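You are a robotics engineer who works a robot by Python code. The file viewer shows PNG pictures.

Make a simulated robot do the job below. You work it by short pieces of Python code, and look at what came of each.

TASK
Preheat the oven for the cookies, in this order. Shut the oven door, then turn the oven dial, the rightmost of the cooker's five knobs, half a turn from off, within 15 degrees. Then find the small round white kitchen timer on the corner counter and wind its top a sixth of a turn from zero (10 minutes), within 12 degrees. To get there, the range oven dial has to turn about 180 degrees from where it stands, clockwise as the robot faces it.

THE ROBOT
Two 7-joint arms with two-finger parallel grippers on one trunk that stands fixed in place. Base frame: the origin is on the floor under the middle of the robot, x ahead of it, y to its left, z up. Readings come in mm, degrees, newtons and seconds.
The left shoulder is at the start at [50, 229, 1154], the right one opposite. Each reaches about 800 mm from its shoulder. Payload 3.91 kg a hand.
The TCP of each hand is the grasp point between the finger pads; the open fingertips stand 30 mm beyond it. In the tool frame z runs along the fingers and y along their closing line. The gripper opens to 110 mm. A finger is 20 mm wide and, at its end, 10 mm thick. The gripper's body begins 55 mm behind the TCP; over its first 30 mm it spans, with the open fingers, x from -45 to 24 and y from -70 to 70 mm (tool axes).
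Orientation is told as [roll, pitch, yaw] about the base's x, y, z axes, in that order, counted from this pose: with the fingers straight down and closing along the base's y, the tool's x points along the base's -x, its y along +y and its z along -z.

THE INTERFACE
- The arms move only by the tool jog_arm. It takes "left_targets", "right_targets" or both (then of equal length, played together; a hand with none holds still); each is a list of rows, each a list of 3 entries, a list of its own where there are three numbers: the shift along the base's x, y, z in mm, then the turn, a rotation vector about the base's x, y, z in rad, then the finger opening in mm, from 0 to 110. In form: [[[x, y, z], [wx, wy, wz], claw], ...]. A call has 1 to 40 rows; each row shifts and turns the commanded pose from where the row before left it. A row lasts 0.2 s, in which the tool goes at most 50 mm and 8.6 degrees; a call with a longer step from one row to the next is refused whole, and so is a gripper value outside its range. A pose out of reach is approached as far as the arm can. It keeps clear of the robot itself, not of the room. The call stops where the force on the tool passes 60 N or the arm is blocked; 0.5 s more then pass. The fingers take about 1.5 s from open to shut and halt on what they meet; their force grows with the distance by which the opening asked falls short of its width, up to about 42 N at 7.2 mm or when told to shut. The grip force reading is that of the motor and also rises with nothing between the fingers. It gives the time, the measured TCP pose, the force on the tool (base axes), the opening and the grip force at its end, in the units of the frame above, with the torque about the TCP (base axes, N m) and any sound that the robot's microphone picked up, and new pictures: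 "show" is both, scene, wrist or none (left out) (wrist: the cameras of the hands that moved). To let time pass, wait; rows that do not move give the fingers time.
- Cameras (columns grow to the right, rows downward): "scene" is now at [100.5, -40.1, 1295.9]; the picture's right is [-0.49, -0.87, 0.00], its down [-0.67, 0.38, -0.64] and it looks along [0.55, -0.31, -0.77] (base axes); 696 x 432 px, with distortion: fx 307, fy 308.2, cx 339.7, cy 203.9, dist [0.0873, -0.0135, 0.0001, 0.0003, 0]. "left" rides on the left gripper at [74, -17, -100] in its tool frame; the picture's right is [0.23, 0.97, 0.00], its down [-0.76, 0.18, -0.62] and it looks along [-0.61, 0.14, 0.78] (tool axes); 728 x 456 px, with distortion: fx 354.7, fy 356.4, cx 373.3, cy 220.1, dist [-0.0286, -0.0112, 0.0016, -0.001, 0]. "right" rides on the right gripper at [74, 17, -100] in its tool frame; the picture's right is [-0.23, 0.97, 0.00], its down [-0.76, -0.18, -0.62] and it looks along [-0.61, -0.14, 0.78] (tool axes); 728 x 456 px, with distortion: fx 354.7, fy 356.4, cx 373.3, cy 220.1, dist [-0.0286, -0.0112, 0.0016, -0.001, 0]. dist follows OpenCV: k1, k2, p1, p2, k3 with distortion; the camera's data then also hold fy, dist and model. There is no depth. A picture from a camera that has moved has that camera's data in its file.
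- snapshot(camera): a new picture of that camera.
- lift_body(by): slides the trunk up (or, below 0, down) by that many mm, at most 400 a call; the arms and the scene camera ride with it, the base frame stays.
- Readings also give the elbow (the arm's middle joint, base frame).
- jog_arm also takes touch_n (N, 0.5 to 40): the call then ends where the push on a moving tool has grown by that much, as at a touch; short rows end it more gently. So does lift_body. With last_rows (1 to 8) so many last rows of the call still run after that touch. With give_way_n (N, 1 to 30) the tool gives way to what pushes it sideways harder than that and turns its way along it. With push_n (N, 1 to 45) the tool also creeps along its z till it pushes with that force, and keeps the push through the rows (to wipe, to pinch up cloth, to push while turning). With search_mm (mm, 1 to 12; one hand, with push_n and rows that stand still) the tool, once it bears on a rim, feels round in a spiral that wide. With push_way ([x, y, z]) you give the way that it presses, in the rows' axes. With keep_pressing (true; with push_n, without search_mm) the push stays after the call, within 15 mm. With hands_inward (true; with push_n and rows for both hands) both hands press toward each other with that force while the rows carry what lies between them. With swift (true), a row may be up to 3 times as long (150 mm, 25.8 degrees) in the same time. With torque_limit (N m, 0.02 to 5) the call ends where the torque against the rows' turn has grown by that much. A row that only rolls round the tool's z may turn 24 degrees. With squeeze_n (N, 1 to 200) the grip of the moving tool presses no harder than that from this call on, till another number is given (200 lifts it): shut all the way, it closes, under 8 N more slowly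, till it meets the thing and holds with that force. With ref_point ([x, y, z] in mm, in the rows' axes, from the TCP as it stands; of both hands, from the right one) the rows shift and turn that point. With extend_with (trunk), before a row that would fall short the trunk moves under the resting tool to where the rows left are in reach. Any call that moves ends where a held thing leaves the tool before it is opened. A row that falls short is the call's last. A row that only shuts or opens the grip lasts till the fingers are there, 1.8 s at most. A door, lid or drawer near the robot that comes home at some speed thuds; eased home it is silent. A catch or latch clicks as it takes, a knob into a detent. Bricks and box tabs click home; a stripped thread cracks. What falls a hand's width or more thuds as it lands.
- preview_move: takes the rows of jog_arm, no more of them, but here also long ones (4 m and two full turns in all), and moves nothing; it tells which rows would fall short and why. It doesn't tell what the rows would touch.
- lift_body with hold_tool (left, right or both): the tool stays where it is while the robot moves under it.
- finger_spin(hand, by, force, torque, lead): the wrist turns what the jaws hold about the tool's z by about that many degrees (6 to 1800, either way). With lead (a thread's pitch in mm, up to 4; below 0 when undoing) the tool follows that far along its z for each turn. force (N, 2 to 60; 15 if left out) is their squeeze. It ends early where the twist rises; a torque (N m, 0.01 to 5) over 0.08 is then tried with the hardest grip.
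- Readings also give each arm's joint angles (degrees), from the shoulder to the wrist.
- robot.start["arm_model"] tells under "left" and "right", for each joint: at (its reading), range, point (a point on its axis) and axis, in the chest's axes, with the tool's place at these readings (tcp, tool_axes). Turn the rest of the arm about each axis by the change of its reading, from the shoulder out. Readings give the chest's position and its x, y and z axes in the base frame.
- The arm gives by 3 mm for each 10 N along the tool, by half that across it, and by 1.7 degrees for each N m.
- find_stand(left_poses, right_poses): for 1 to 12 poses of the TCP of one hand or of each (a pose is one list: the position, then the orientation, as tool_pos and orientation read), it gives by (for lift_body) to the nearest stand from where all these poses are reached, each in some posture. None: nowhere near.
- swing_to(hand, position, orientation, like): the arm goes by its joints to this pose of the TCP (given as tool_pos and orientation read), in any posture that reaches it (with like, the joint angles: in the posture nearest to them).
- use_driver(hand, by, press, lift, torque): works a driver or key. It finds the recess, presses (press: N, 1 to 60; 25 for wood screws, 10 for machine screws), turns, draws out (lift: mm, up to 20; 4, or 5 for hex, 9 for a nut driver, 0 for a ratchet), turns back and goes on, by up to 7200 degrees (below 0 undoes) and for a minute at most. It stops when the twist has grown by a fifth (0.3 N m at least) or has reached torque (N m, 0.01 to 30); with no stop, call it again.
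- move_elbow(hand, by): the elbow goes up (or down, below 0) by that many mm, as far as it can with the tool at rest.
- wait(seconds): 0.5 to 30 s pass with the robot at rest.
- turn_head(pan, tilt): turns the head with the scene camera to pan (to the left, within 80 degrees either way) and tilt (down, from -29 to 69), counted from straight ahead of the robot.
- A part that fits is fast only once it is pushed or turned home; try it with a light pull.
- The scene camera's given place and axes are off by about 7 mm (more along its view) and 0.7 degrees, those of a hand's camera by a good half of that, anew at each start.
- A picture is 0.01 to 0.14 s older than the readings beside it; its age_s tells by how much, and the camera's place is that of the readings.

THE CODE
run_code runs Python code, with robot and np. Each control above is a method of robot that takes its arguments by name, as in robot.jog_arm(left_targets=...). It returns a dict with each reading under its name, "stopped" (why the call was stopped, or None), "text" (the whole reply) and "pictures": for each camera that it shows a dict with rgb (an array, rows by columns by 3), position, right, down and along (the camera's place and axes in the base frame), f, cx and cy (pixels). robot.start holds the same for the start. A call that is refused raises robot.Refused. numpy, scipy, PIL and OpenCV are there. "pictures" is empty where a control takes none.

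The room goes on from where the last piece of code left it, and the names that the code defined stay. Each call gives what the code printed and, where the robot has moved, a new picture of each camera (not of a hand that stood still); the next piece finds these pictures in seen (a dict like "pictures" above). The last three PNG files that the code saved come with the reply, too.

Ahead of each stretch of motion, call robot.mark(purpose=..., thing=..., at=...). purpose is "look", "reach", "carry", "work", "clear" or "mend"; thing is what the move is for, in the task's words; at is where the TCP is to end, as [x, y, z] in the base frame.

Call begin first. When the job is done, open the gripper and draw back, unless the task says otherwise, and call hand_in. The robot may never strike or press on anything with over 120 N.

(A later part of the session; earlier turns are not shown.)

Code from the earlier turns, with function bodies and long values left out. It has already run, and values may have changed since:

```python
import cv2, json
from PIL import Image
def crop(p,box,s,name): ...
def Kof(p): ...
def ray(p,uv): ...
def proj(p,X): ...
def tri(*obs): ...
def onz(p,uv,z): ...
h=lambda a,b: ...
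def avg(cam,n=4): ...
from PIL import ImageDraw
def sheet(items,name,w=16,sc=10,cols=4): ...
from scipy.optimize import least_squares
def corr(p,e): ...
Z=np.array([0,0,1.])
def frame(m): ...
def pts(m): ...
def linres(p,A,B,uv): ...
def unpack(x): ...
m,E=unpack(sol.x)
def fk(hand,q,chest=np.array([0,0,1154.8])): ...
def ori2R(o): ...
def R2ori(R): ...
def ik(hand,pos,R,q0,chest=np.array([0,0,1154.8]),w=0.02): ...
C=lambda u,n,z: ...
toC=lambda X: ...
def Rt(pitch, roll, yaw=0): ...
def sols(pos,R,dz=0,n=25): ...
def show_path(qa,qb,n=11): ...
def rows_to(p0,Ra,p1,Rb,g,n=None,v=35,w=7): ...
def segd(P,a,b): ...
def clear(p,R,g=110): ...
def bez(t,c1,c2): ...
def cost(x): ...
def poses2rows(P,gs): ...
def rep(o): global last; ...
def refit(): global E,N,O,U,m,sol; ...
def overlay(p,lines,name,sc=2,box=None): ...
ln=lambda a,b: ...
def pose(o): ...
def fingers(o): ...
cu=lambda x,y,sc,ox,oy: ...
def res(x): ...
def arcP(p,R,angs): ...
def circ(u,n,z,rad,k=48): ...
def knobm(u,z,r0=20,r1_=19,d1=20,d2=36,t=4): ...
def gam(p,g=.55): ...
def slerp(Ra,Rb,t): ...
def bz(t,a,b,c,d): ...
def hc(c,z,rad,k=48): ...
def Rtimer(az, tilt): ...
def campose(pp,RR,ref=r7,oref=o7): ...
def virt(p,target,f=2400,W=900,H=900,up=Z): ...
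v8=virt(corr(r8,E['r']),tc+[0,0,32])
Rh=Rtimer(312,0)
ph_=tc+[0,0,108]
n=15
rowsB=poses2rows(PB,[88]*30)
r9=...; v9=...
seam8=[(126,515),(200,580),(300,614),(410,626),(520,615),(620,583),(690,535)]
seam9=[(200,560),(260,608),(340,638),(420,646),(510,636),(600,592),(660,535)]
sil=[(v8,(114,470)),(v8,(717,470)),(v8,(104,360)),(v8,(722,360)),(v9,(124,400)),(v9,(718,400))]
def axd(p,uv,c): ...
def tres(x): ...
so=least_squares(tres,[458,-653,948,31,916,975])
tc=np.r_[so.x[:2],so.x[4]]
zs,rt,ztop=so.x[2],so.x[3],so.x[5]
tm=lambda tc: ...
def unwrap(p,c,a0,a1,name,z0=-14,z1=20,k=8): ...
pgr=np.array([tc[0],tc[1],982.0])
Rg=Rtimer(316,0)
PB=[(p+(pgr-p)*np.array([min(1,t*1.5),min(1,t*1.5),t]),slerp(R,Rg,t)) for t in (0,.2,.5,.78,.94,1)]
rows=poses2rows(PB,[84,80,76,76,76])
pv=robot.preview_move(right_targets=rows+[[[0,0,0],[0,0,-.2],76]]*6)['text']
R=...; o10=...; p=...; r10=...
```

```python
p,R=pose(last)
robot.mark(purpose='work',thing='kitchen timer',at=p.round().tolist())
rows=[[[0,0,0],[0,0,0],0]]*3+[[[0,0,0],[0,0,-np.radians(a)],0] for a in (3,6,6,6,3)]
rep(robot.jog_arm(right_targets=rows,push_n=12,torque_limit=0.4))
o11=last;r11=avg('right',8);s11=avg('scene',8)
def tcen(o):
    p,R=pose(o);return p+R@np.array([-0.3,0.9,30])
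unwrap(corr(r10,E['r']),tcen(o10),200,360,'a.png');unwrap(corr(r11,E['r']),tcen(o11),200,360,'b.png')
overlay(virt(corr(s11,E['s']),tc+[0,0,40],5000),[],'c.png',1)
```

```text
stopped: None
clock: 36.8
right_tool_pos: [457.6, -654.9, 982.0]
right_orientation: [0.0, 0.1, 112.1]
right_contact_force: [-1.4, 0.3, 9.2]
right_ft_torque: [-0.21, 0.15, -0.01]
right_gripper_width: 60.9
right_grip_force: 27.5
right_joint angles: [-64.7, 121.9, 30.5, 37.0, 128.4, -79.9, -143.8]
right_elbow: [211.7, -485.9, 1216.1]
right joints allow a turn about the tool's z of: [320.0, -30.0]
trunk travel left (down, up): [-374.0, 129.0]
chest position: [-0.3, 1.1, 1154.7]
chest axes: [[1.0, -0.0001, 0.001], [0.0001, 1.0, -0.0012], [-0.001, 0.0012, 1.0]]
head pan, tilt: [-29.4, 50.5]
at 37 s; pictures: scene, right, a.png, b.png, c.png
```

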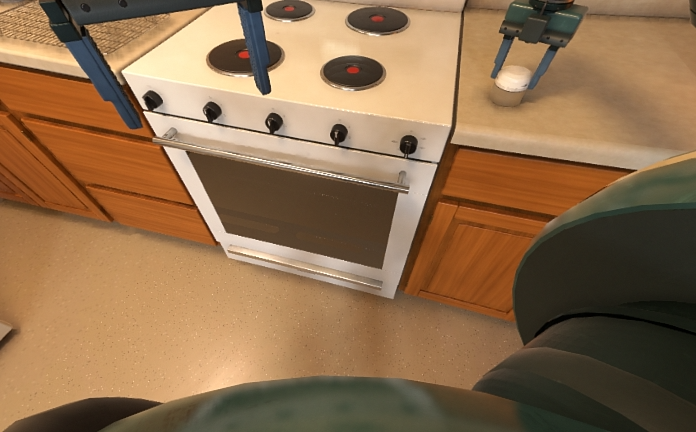

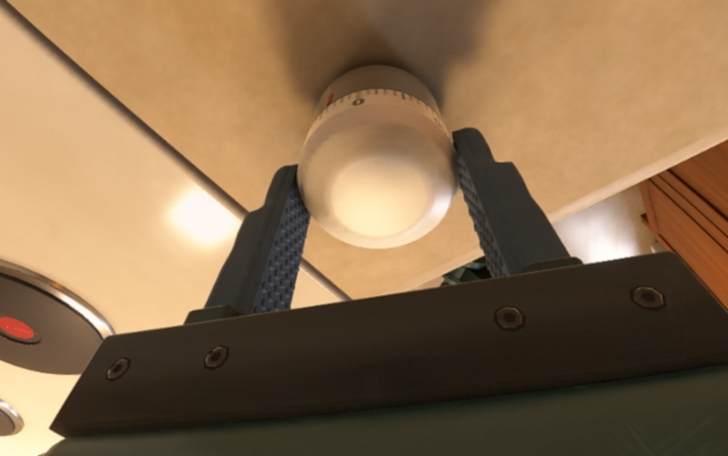

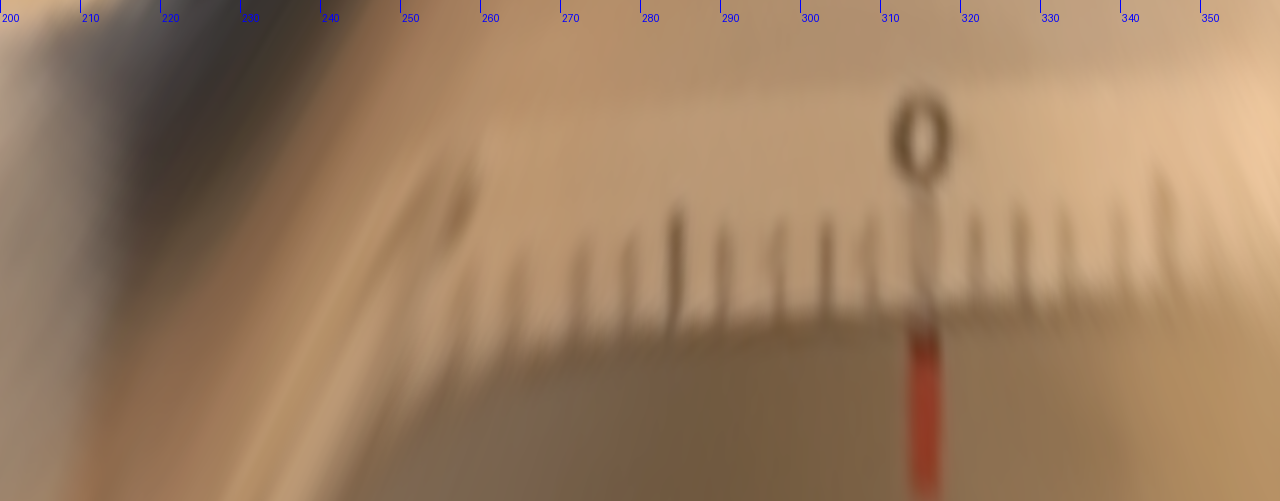

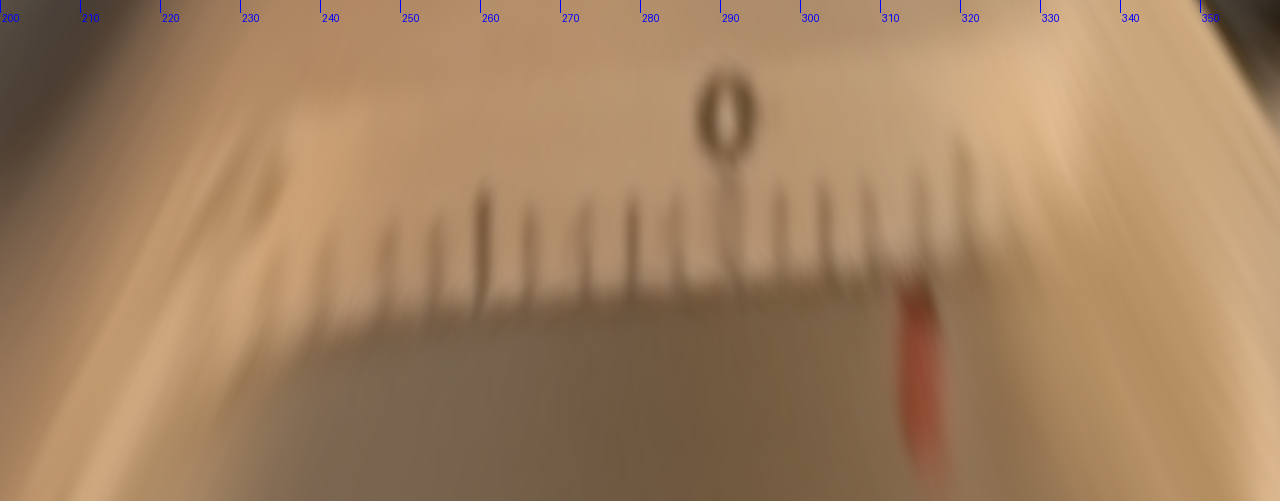

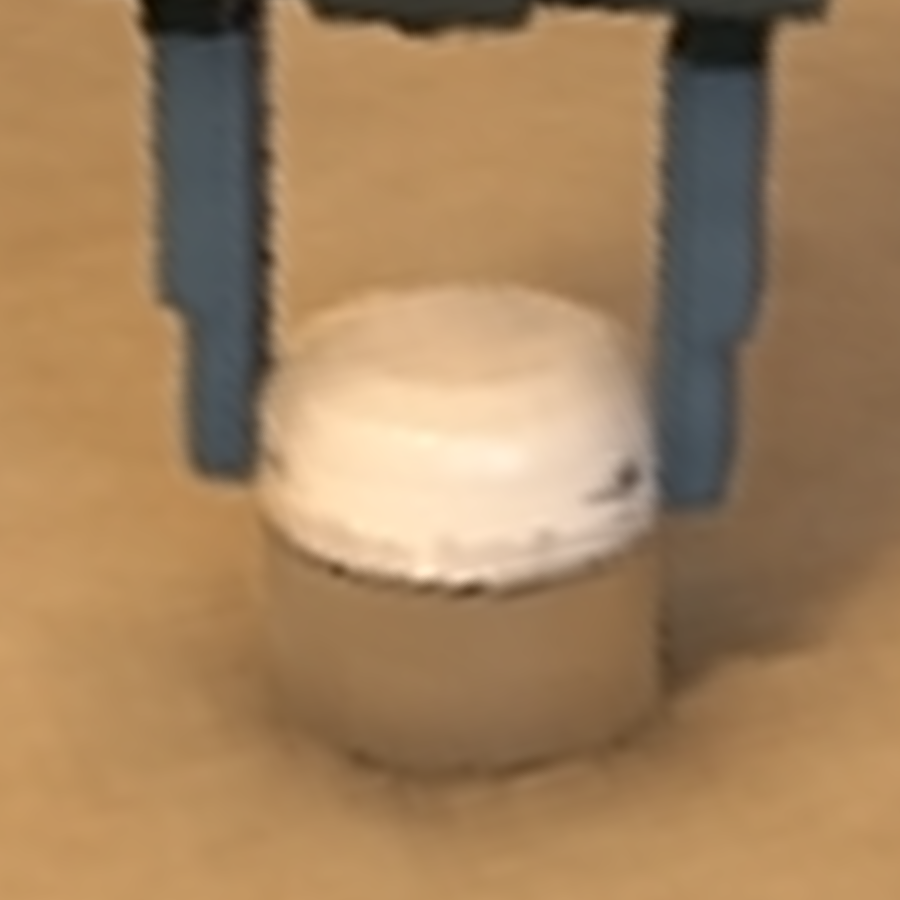

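```python
rows=[[[0,0,0],[0,0,-np.radians(a)],0] for a in (3,6,6.3,6.3,6,6,3)]
rep(robot.jog_arm(right_targets=rows,push_n=12,torque_limit=0.4))
o12=last;r12=avg('right',8);s12=avg('scene',8)
unwrap(corr(r12,E['r']),tcen(o12),180,340,'b.png')
overlay(virt(corr(r12,E['r']),tc+[0,0,40],1400),[],'a.png',1)
overlay(virt(corr(s12,E['s']),tc+[0,0,40],5000),[],'c.png',1)
```

```text
stopped: None
clock: 38.6
right_tool_pos: [457.8, -654.7, 981.9]
right_orientation: [-0.1, -0.1, 75.6]
right_contact_force: [-1.3, -2.1, 12.2]
right_ft_torque: [-0.06, 0.24, 0.02]
right_gripper_width: 60.9
right_grip_force: 28.2
right_joint angles: [-64.1, 122.5, 28.2, 37.1, 130.3, -79.3, -107.6]
right_elbow: [216.2, -486.4, 1215.5]
right joints allow a turn about the tool's z of: [280.0, -60.0]
trunk travel left (down, up): [-374.0, 129.0]
chest position: [-0.3, 1.0, 1154.7]
chest axes: [[1.0, 0.0, 0.001], [0.0, 1.0, -0.0011], [-0.001, 0.0011, 1.0]]
head pan, tilt: [-29.4, 50.5]
at 39 s; pictures: scene, right, b.png, a.png, c.png
```

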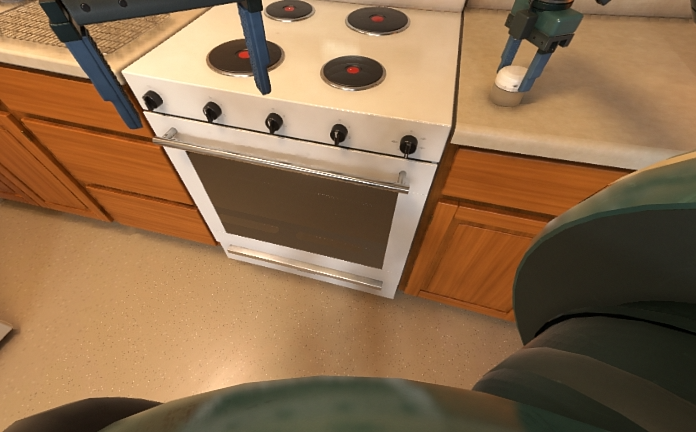

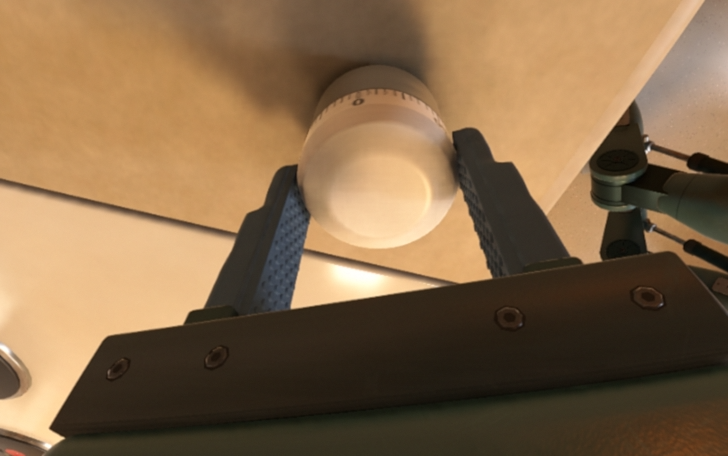

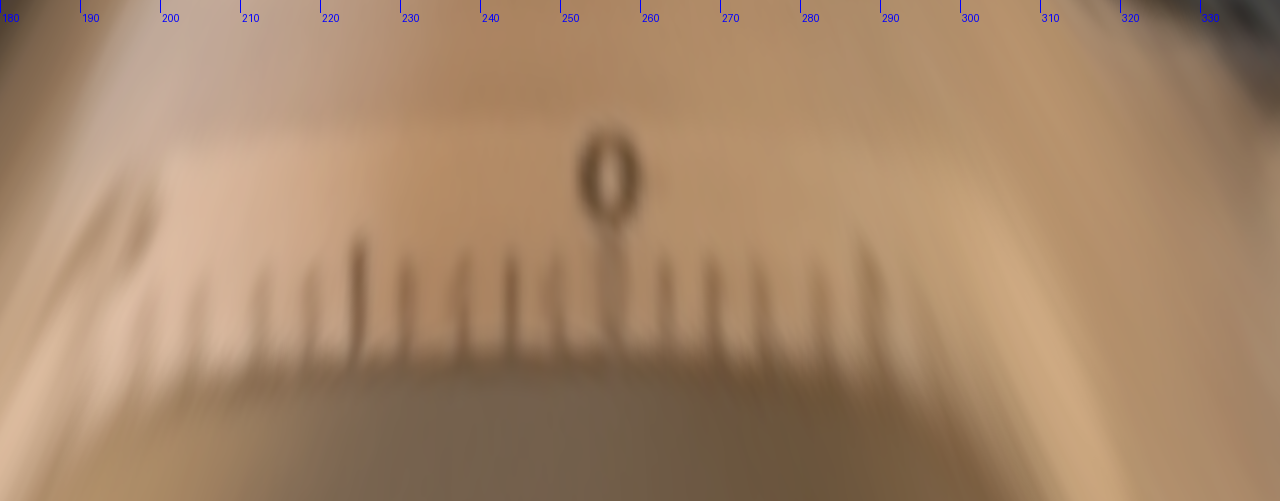

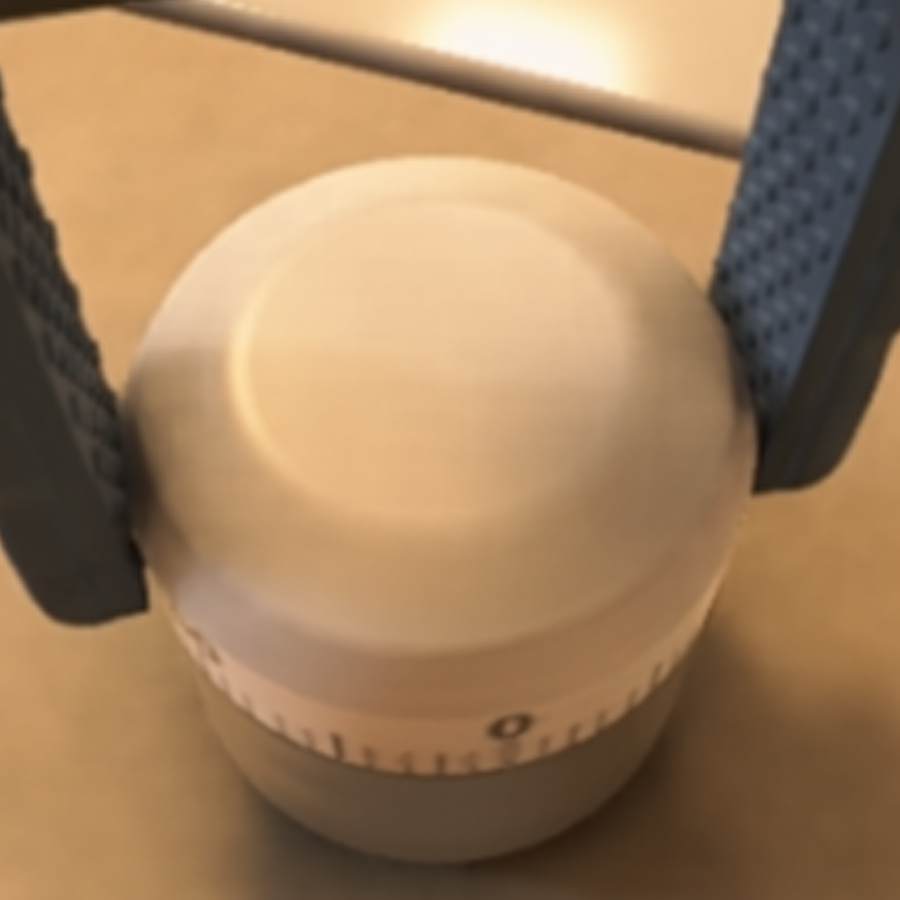

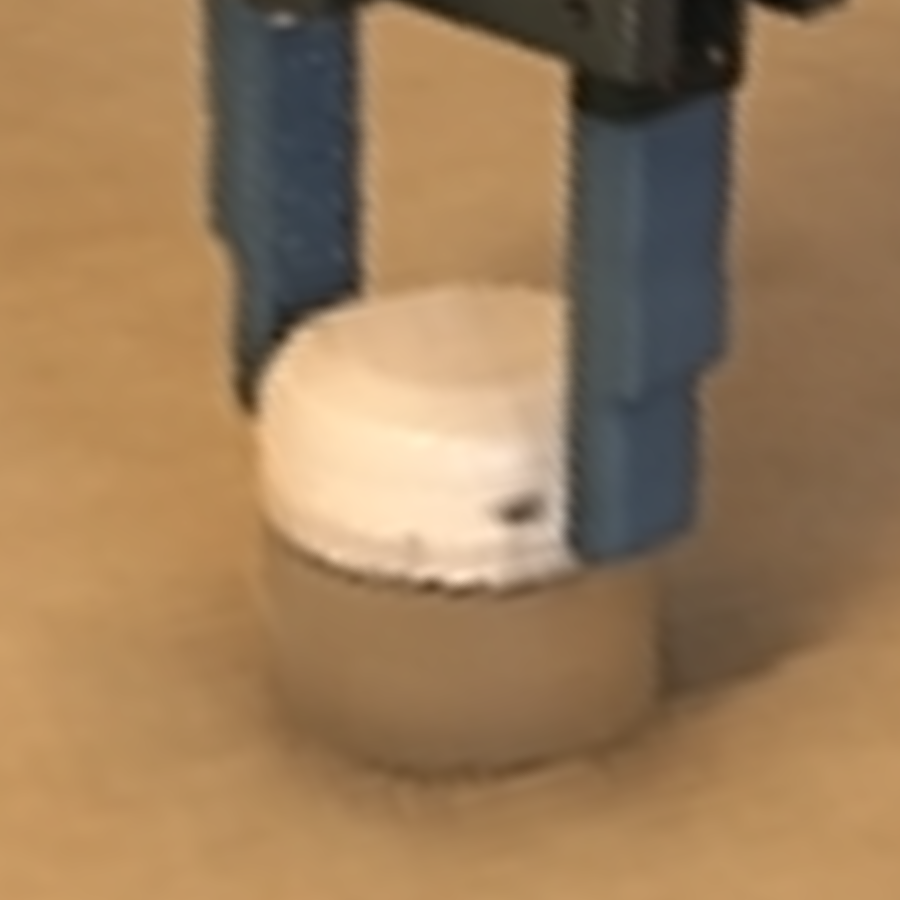

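```python
p,R=pose(last)
rows=[[[0,0,2],[0,0,0],0],[[0,0,0],[0,0,0],80],[[0,0,12],[0,0,0],100],[[0,0,18],[0,0,.09],100]]+[[[0,0,dz],[0,0,.14],100] for dz in (18,17,15,12,8)]
pv=robot.preview_move(right_targets=rows)['text'];print(pv)
if pv.startswith('every'):
    robot.mark(purpose='clear',thing='kitchen timer',at=(p+[0,0,99]).round().tolist())
    rep(robot.jog_arm(right_targets=rows))
    o13=last;r13=avg('right',8);s13=avg('scene',8);l13=avg('left',4)
    unwrap(corr(r13,E['r']),tcen(o12),210,370,'b.png')
    overlay(virt(corr(r13,E['r']),tc+[0,0,40],2300),[],'a.png',1)
    crop(s13,(110,50,550,310),3,'c.png')
```

```text
every row is in reach
stopped: None
clock: 40.9
right_tool_pos: [457.3, -655.4, 1080.8]
right_orientation: [-0.2, 0.0, 120.7]
right_contact_force: [0.3, 0.6, -0.2]
right_ft_torque: [0.01, -0.01, -0.02]
right_gripper_width: 99.9
right_grip_force: 0.1
right_joint angles: [-57.2, 125.8, 32.9, 28.6, 124.5, -93.2, -154.9]
right_elbow: [215.9, -469.1, 1242.2]
right joints allow a turn about the tool's z of: [330.0, -10.0]
trunk travel left (down, up): [-375.0, 128.0]
chest position: [-0.3, 0.2, 1154.8]
chest axes: [[1.0, 0.0, 0.0], [0.0, 1.0, 0.0], [0.0, 0.0, 1.0]]
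head pan, tilt: [-29.4, 50.5]
at 41 s; pictures: scene, right, b.png, a.png, c.png
```

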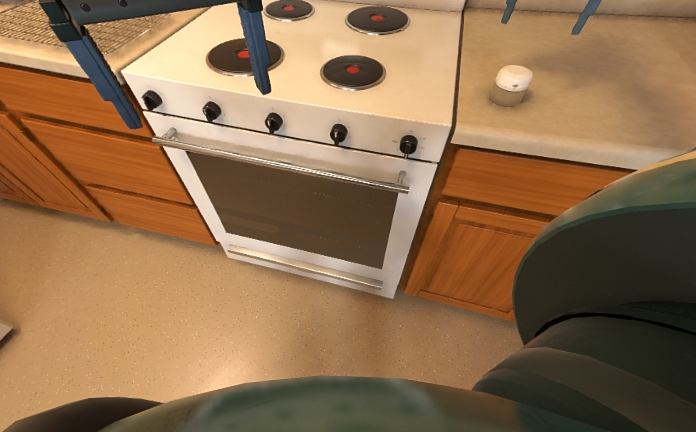

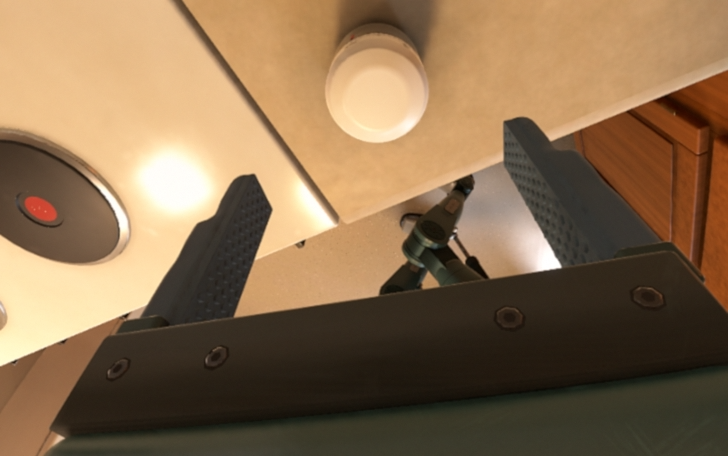

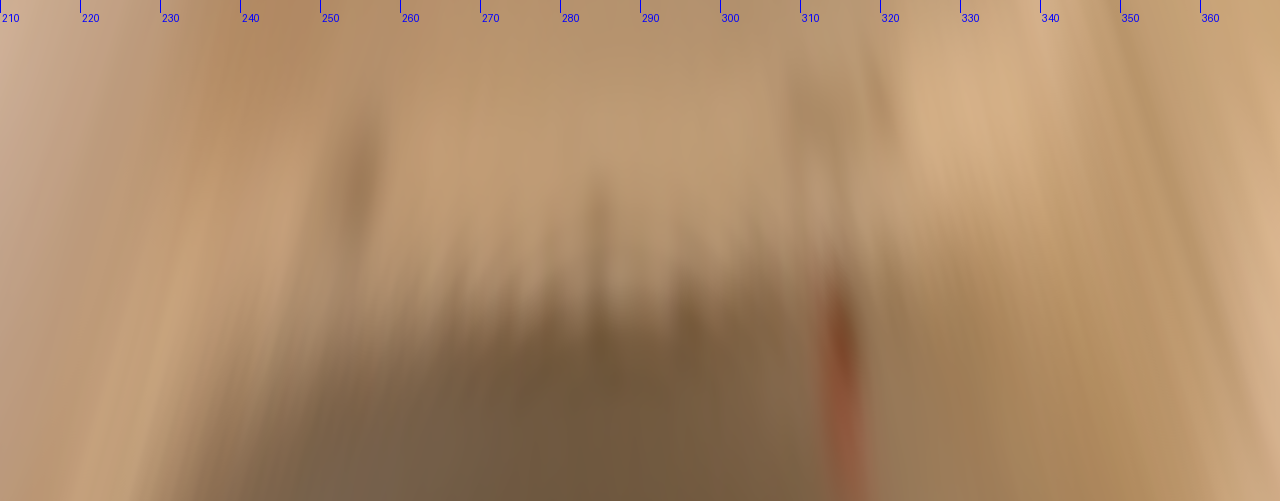

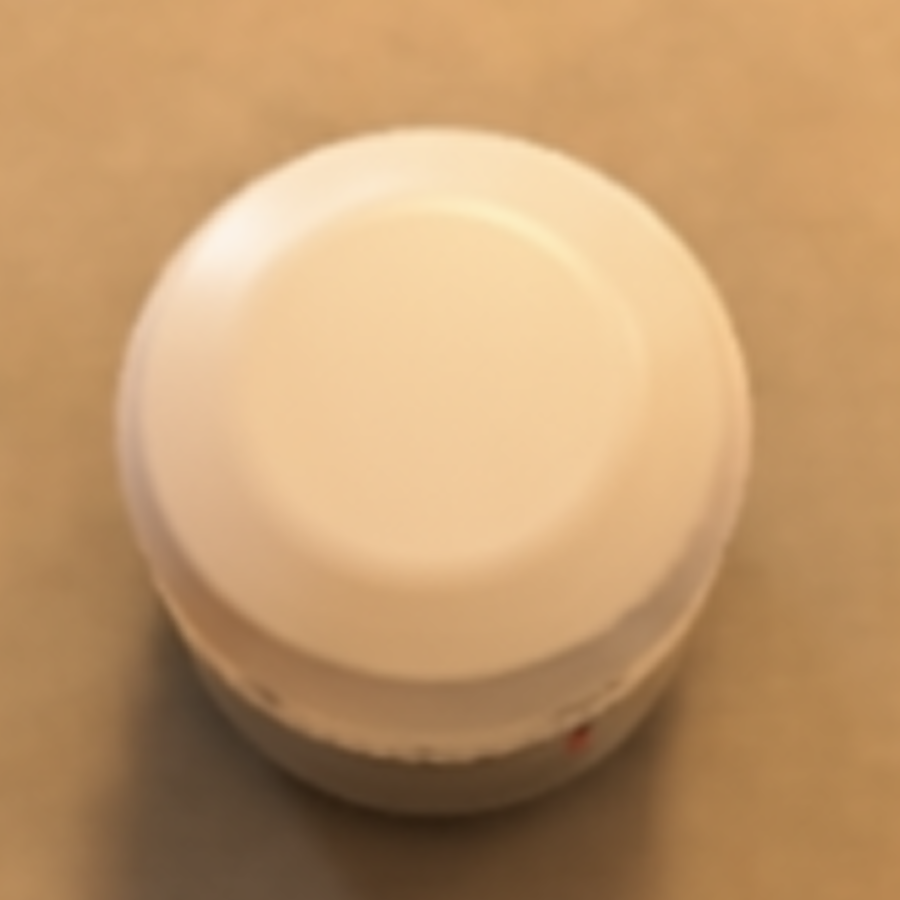

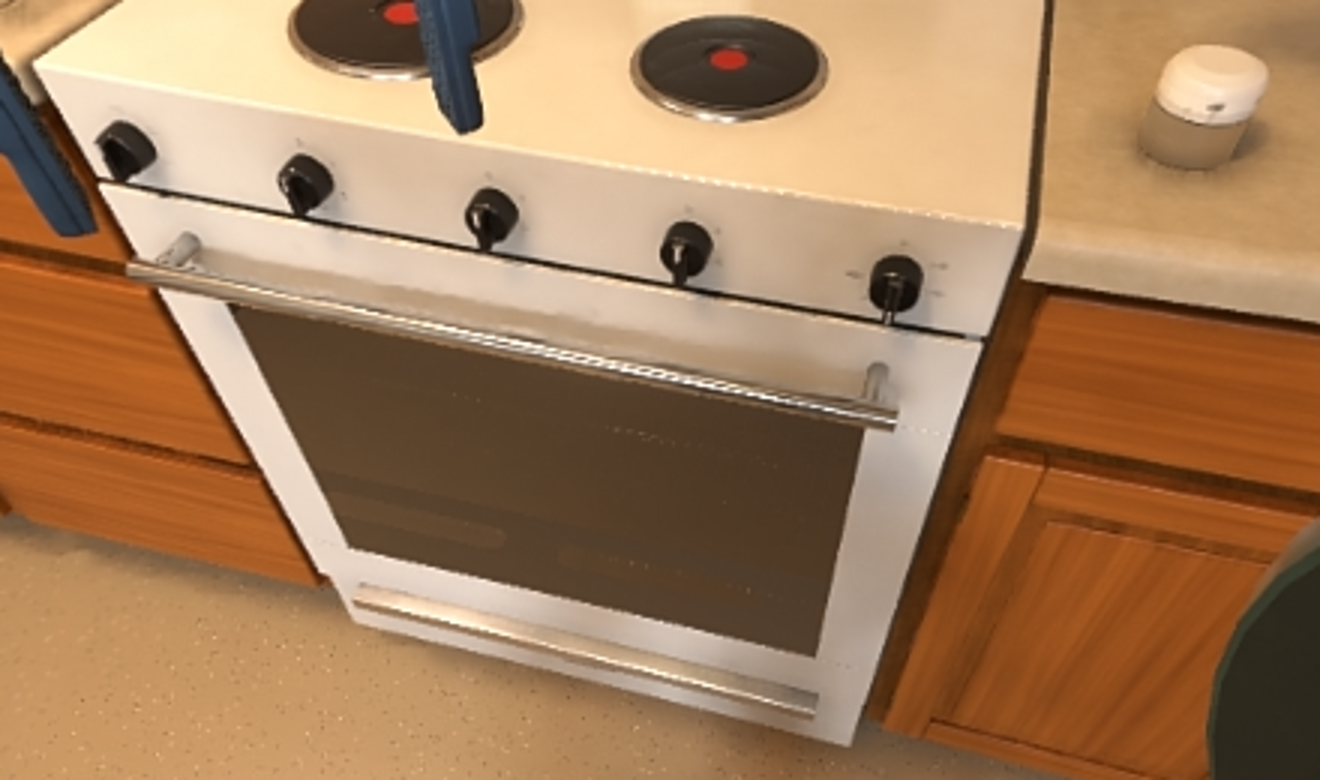

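Request:
hand_in()

```text
Handed in.
```

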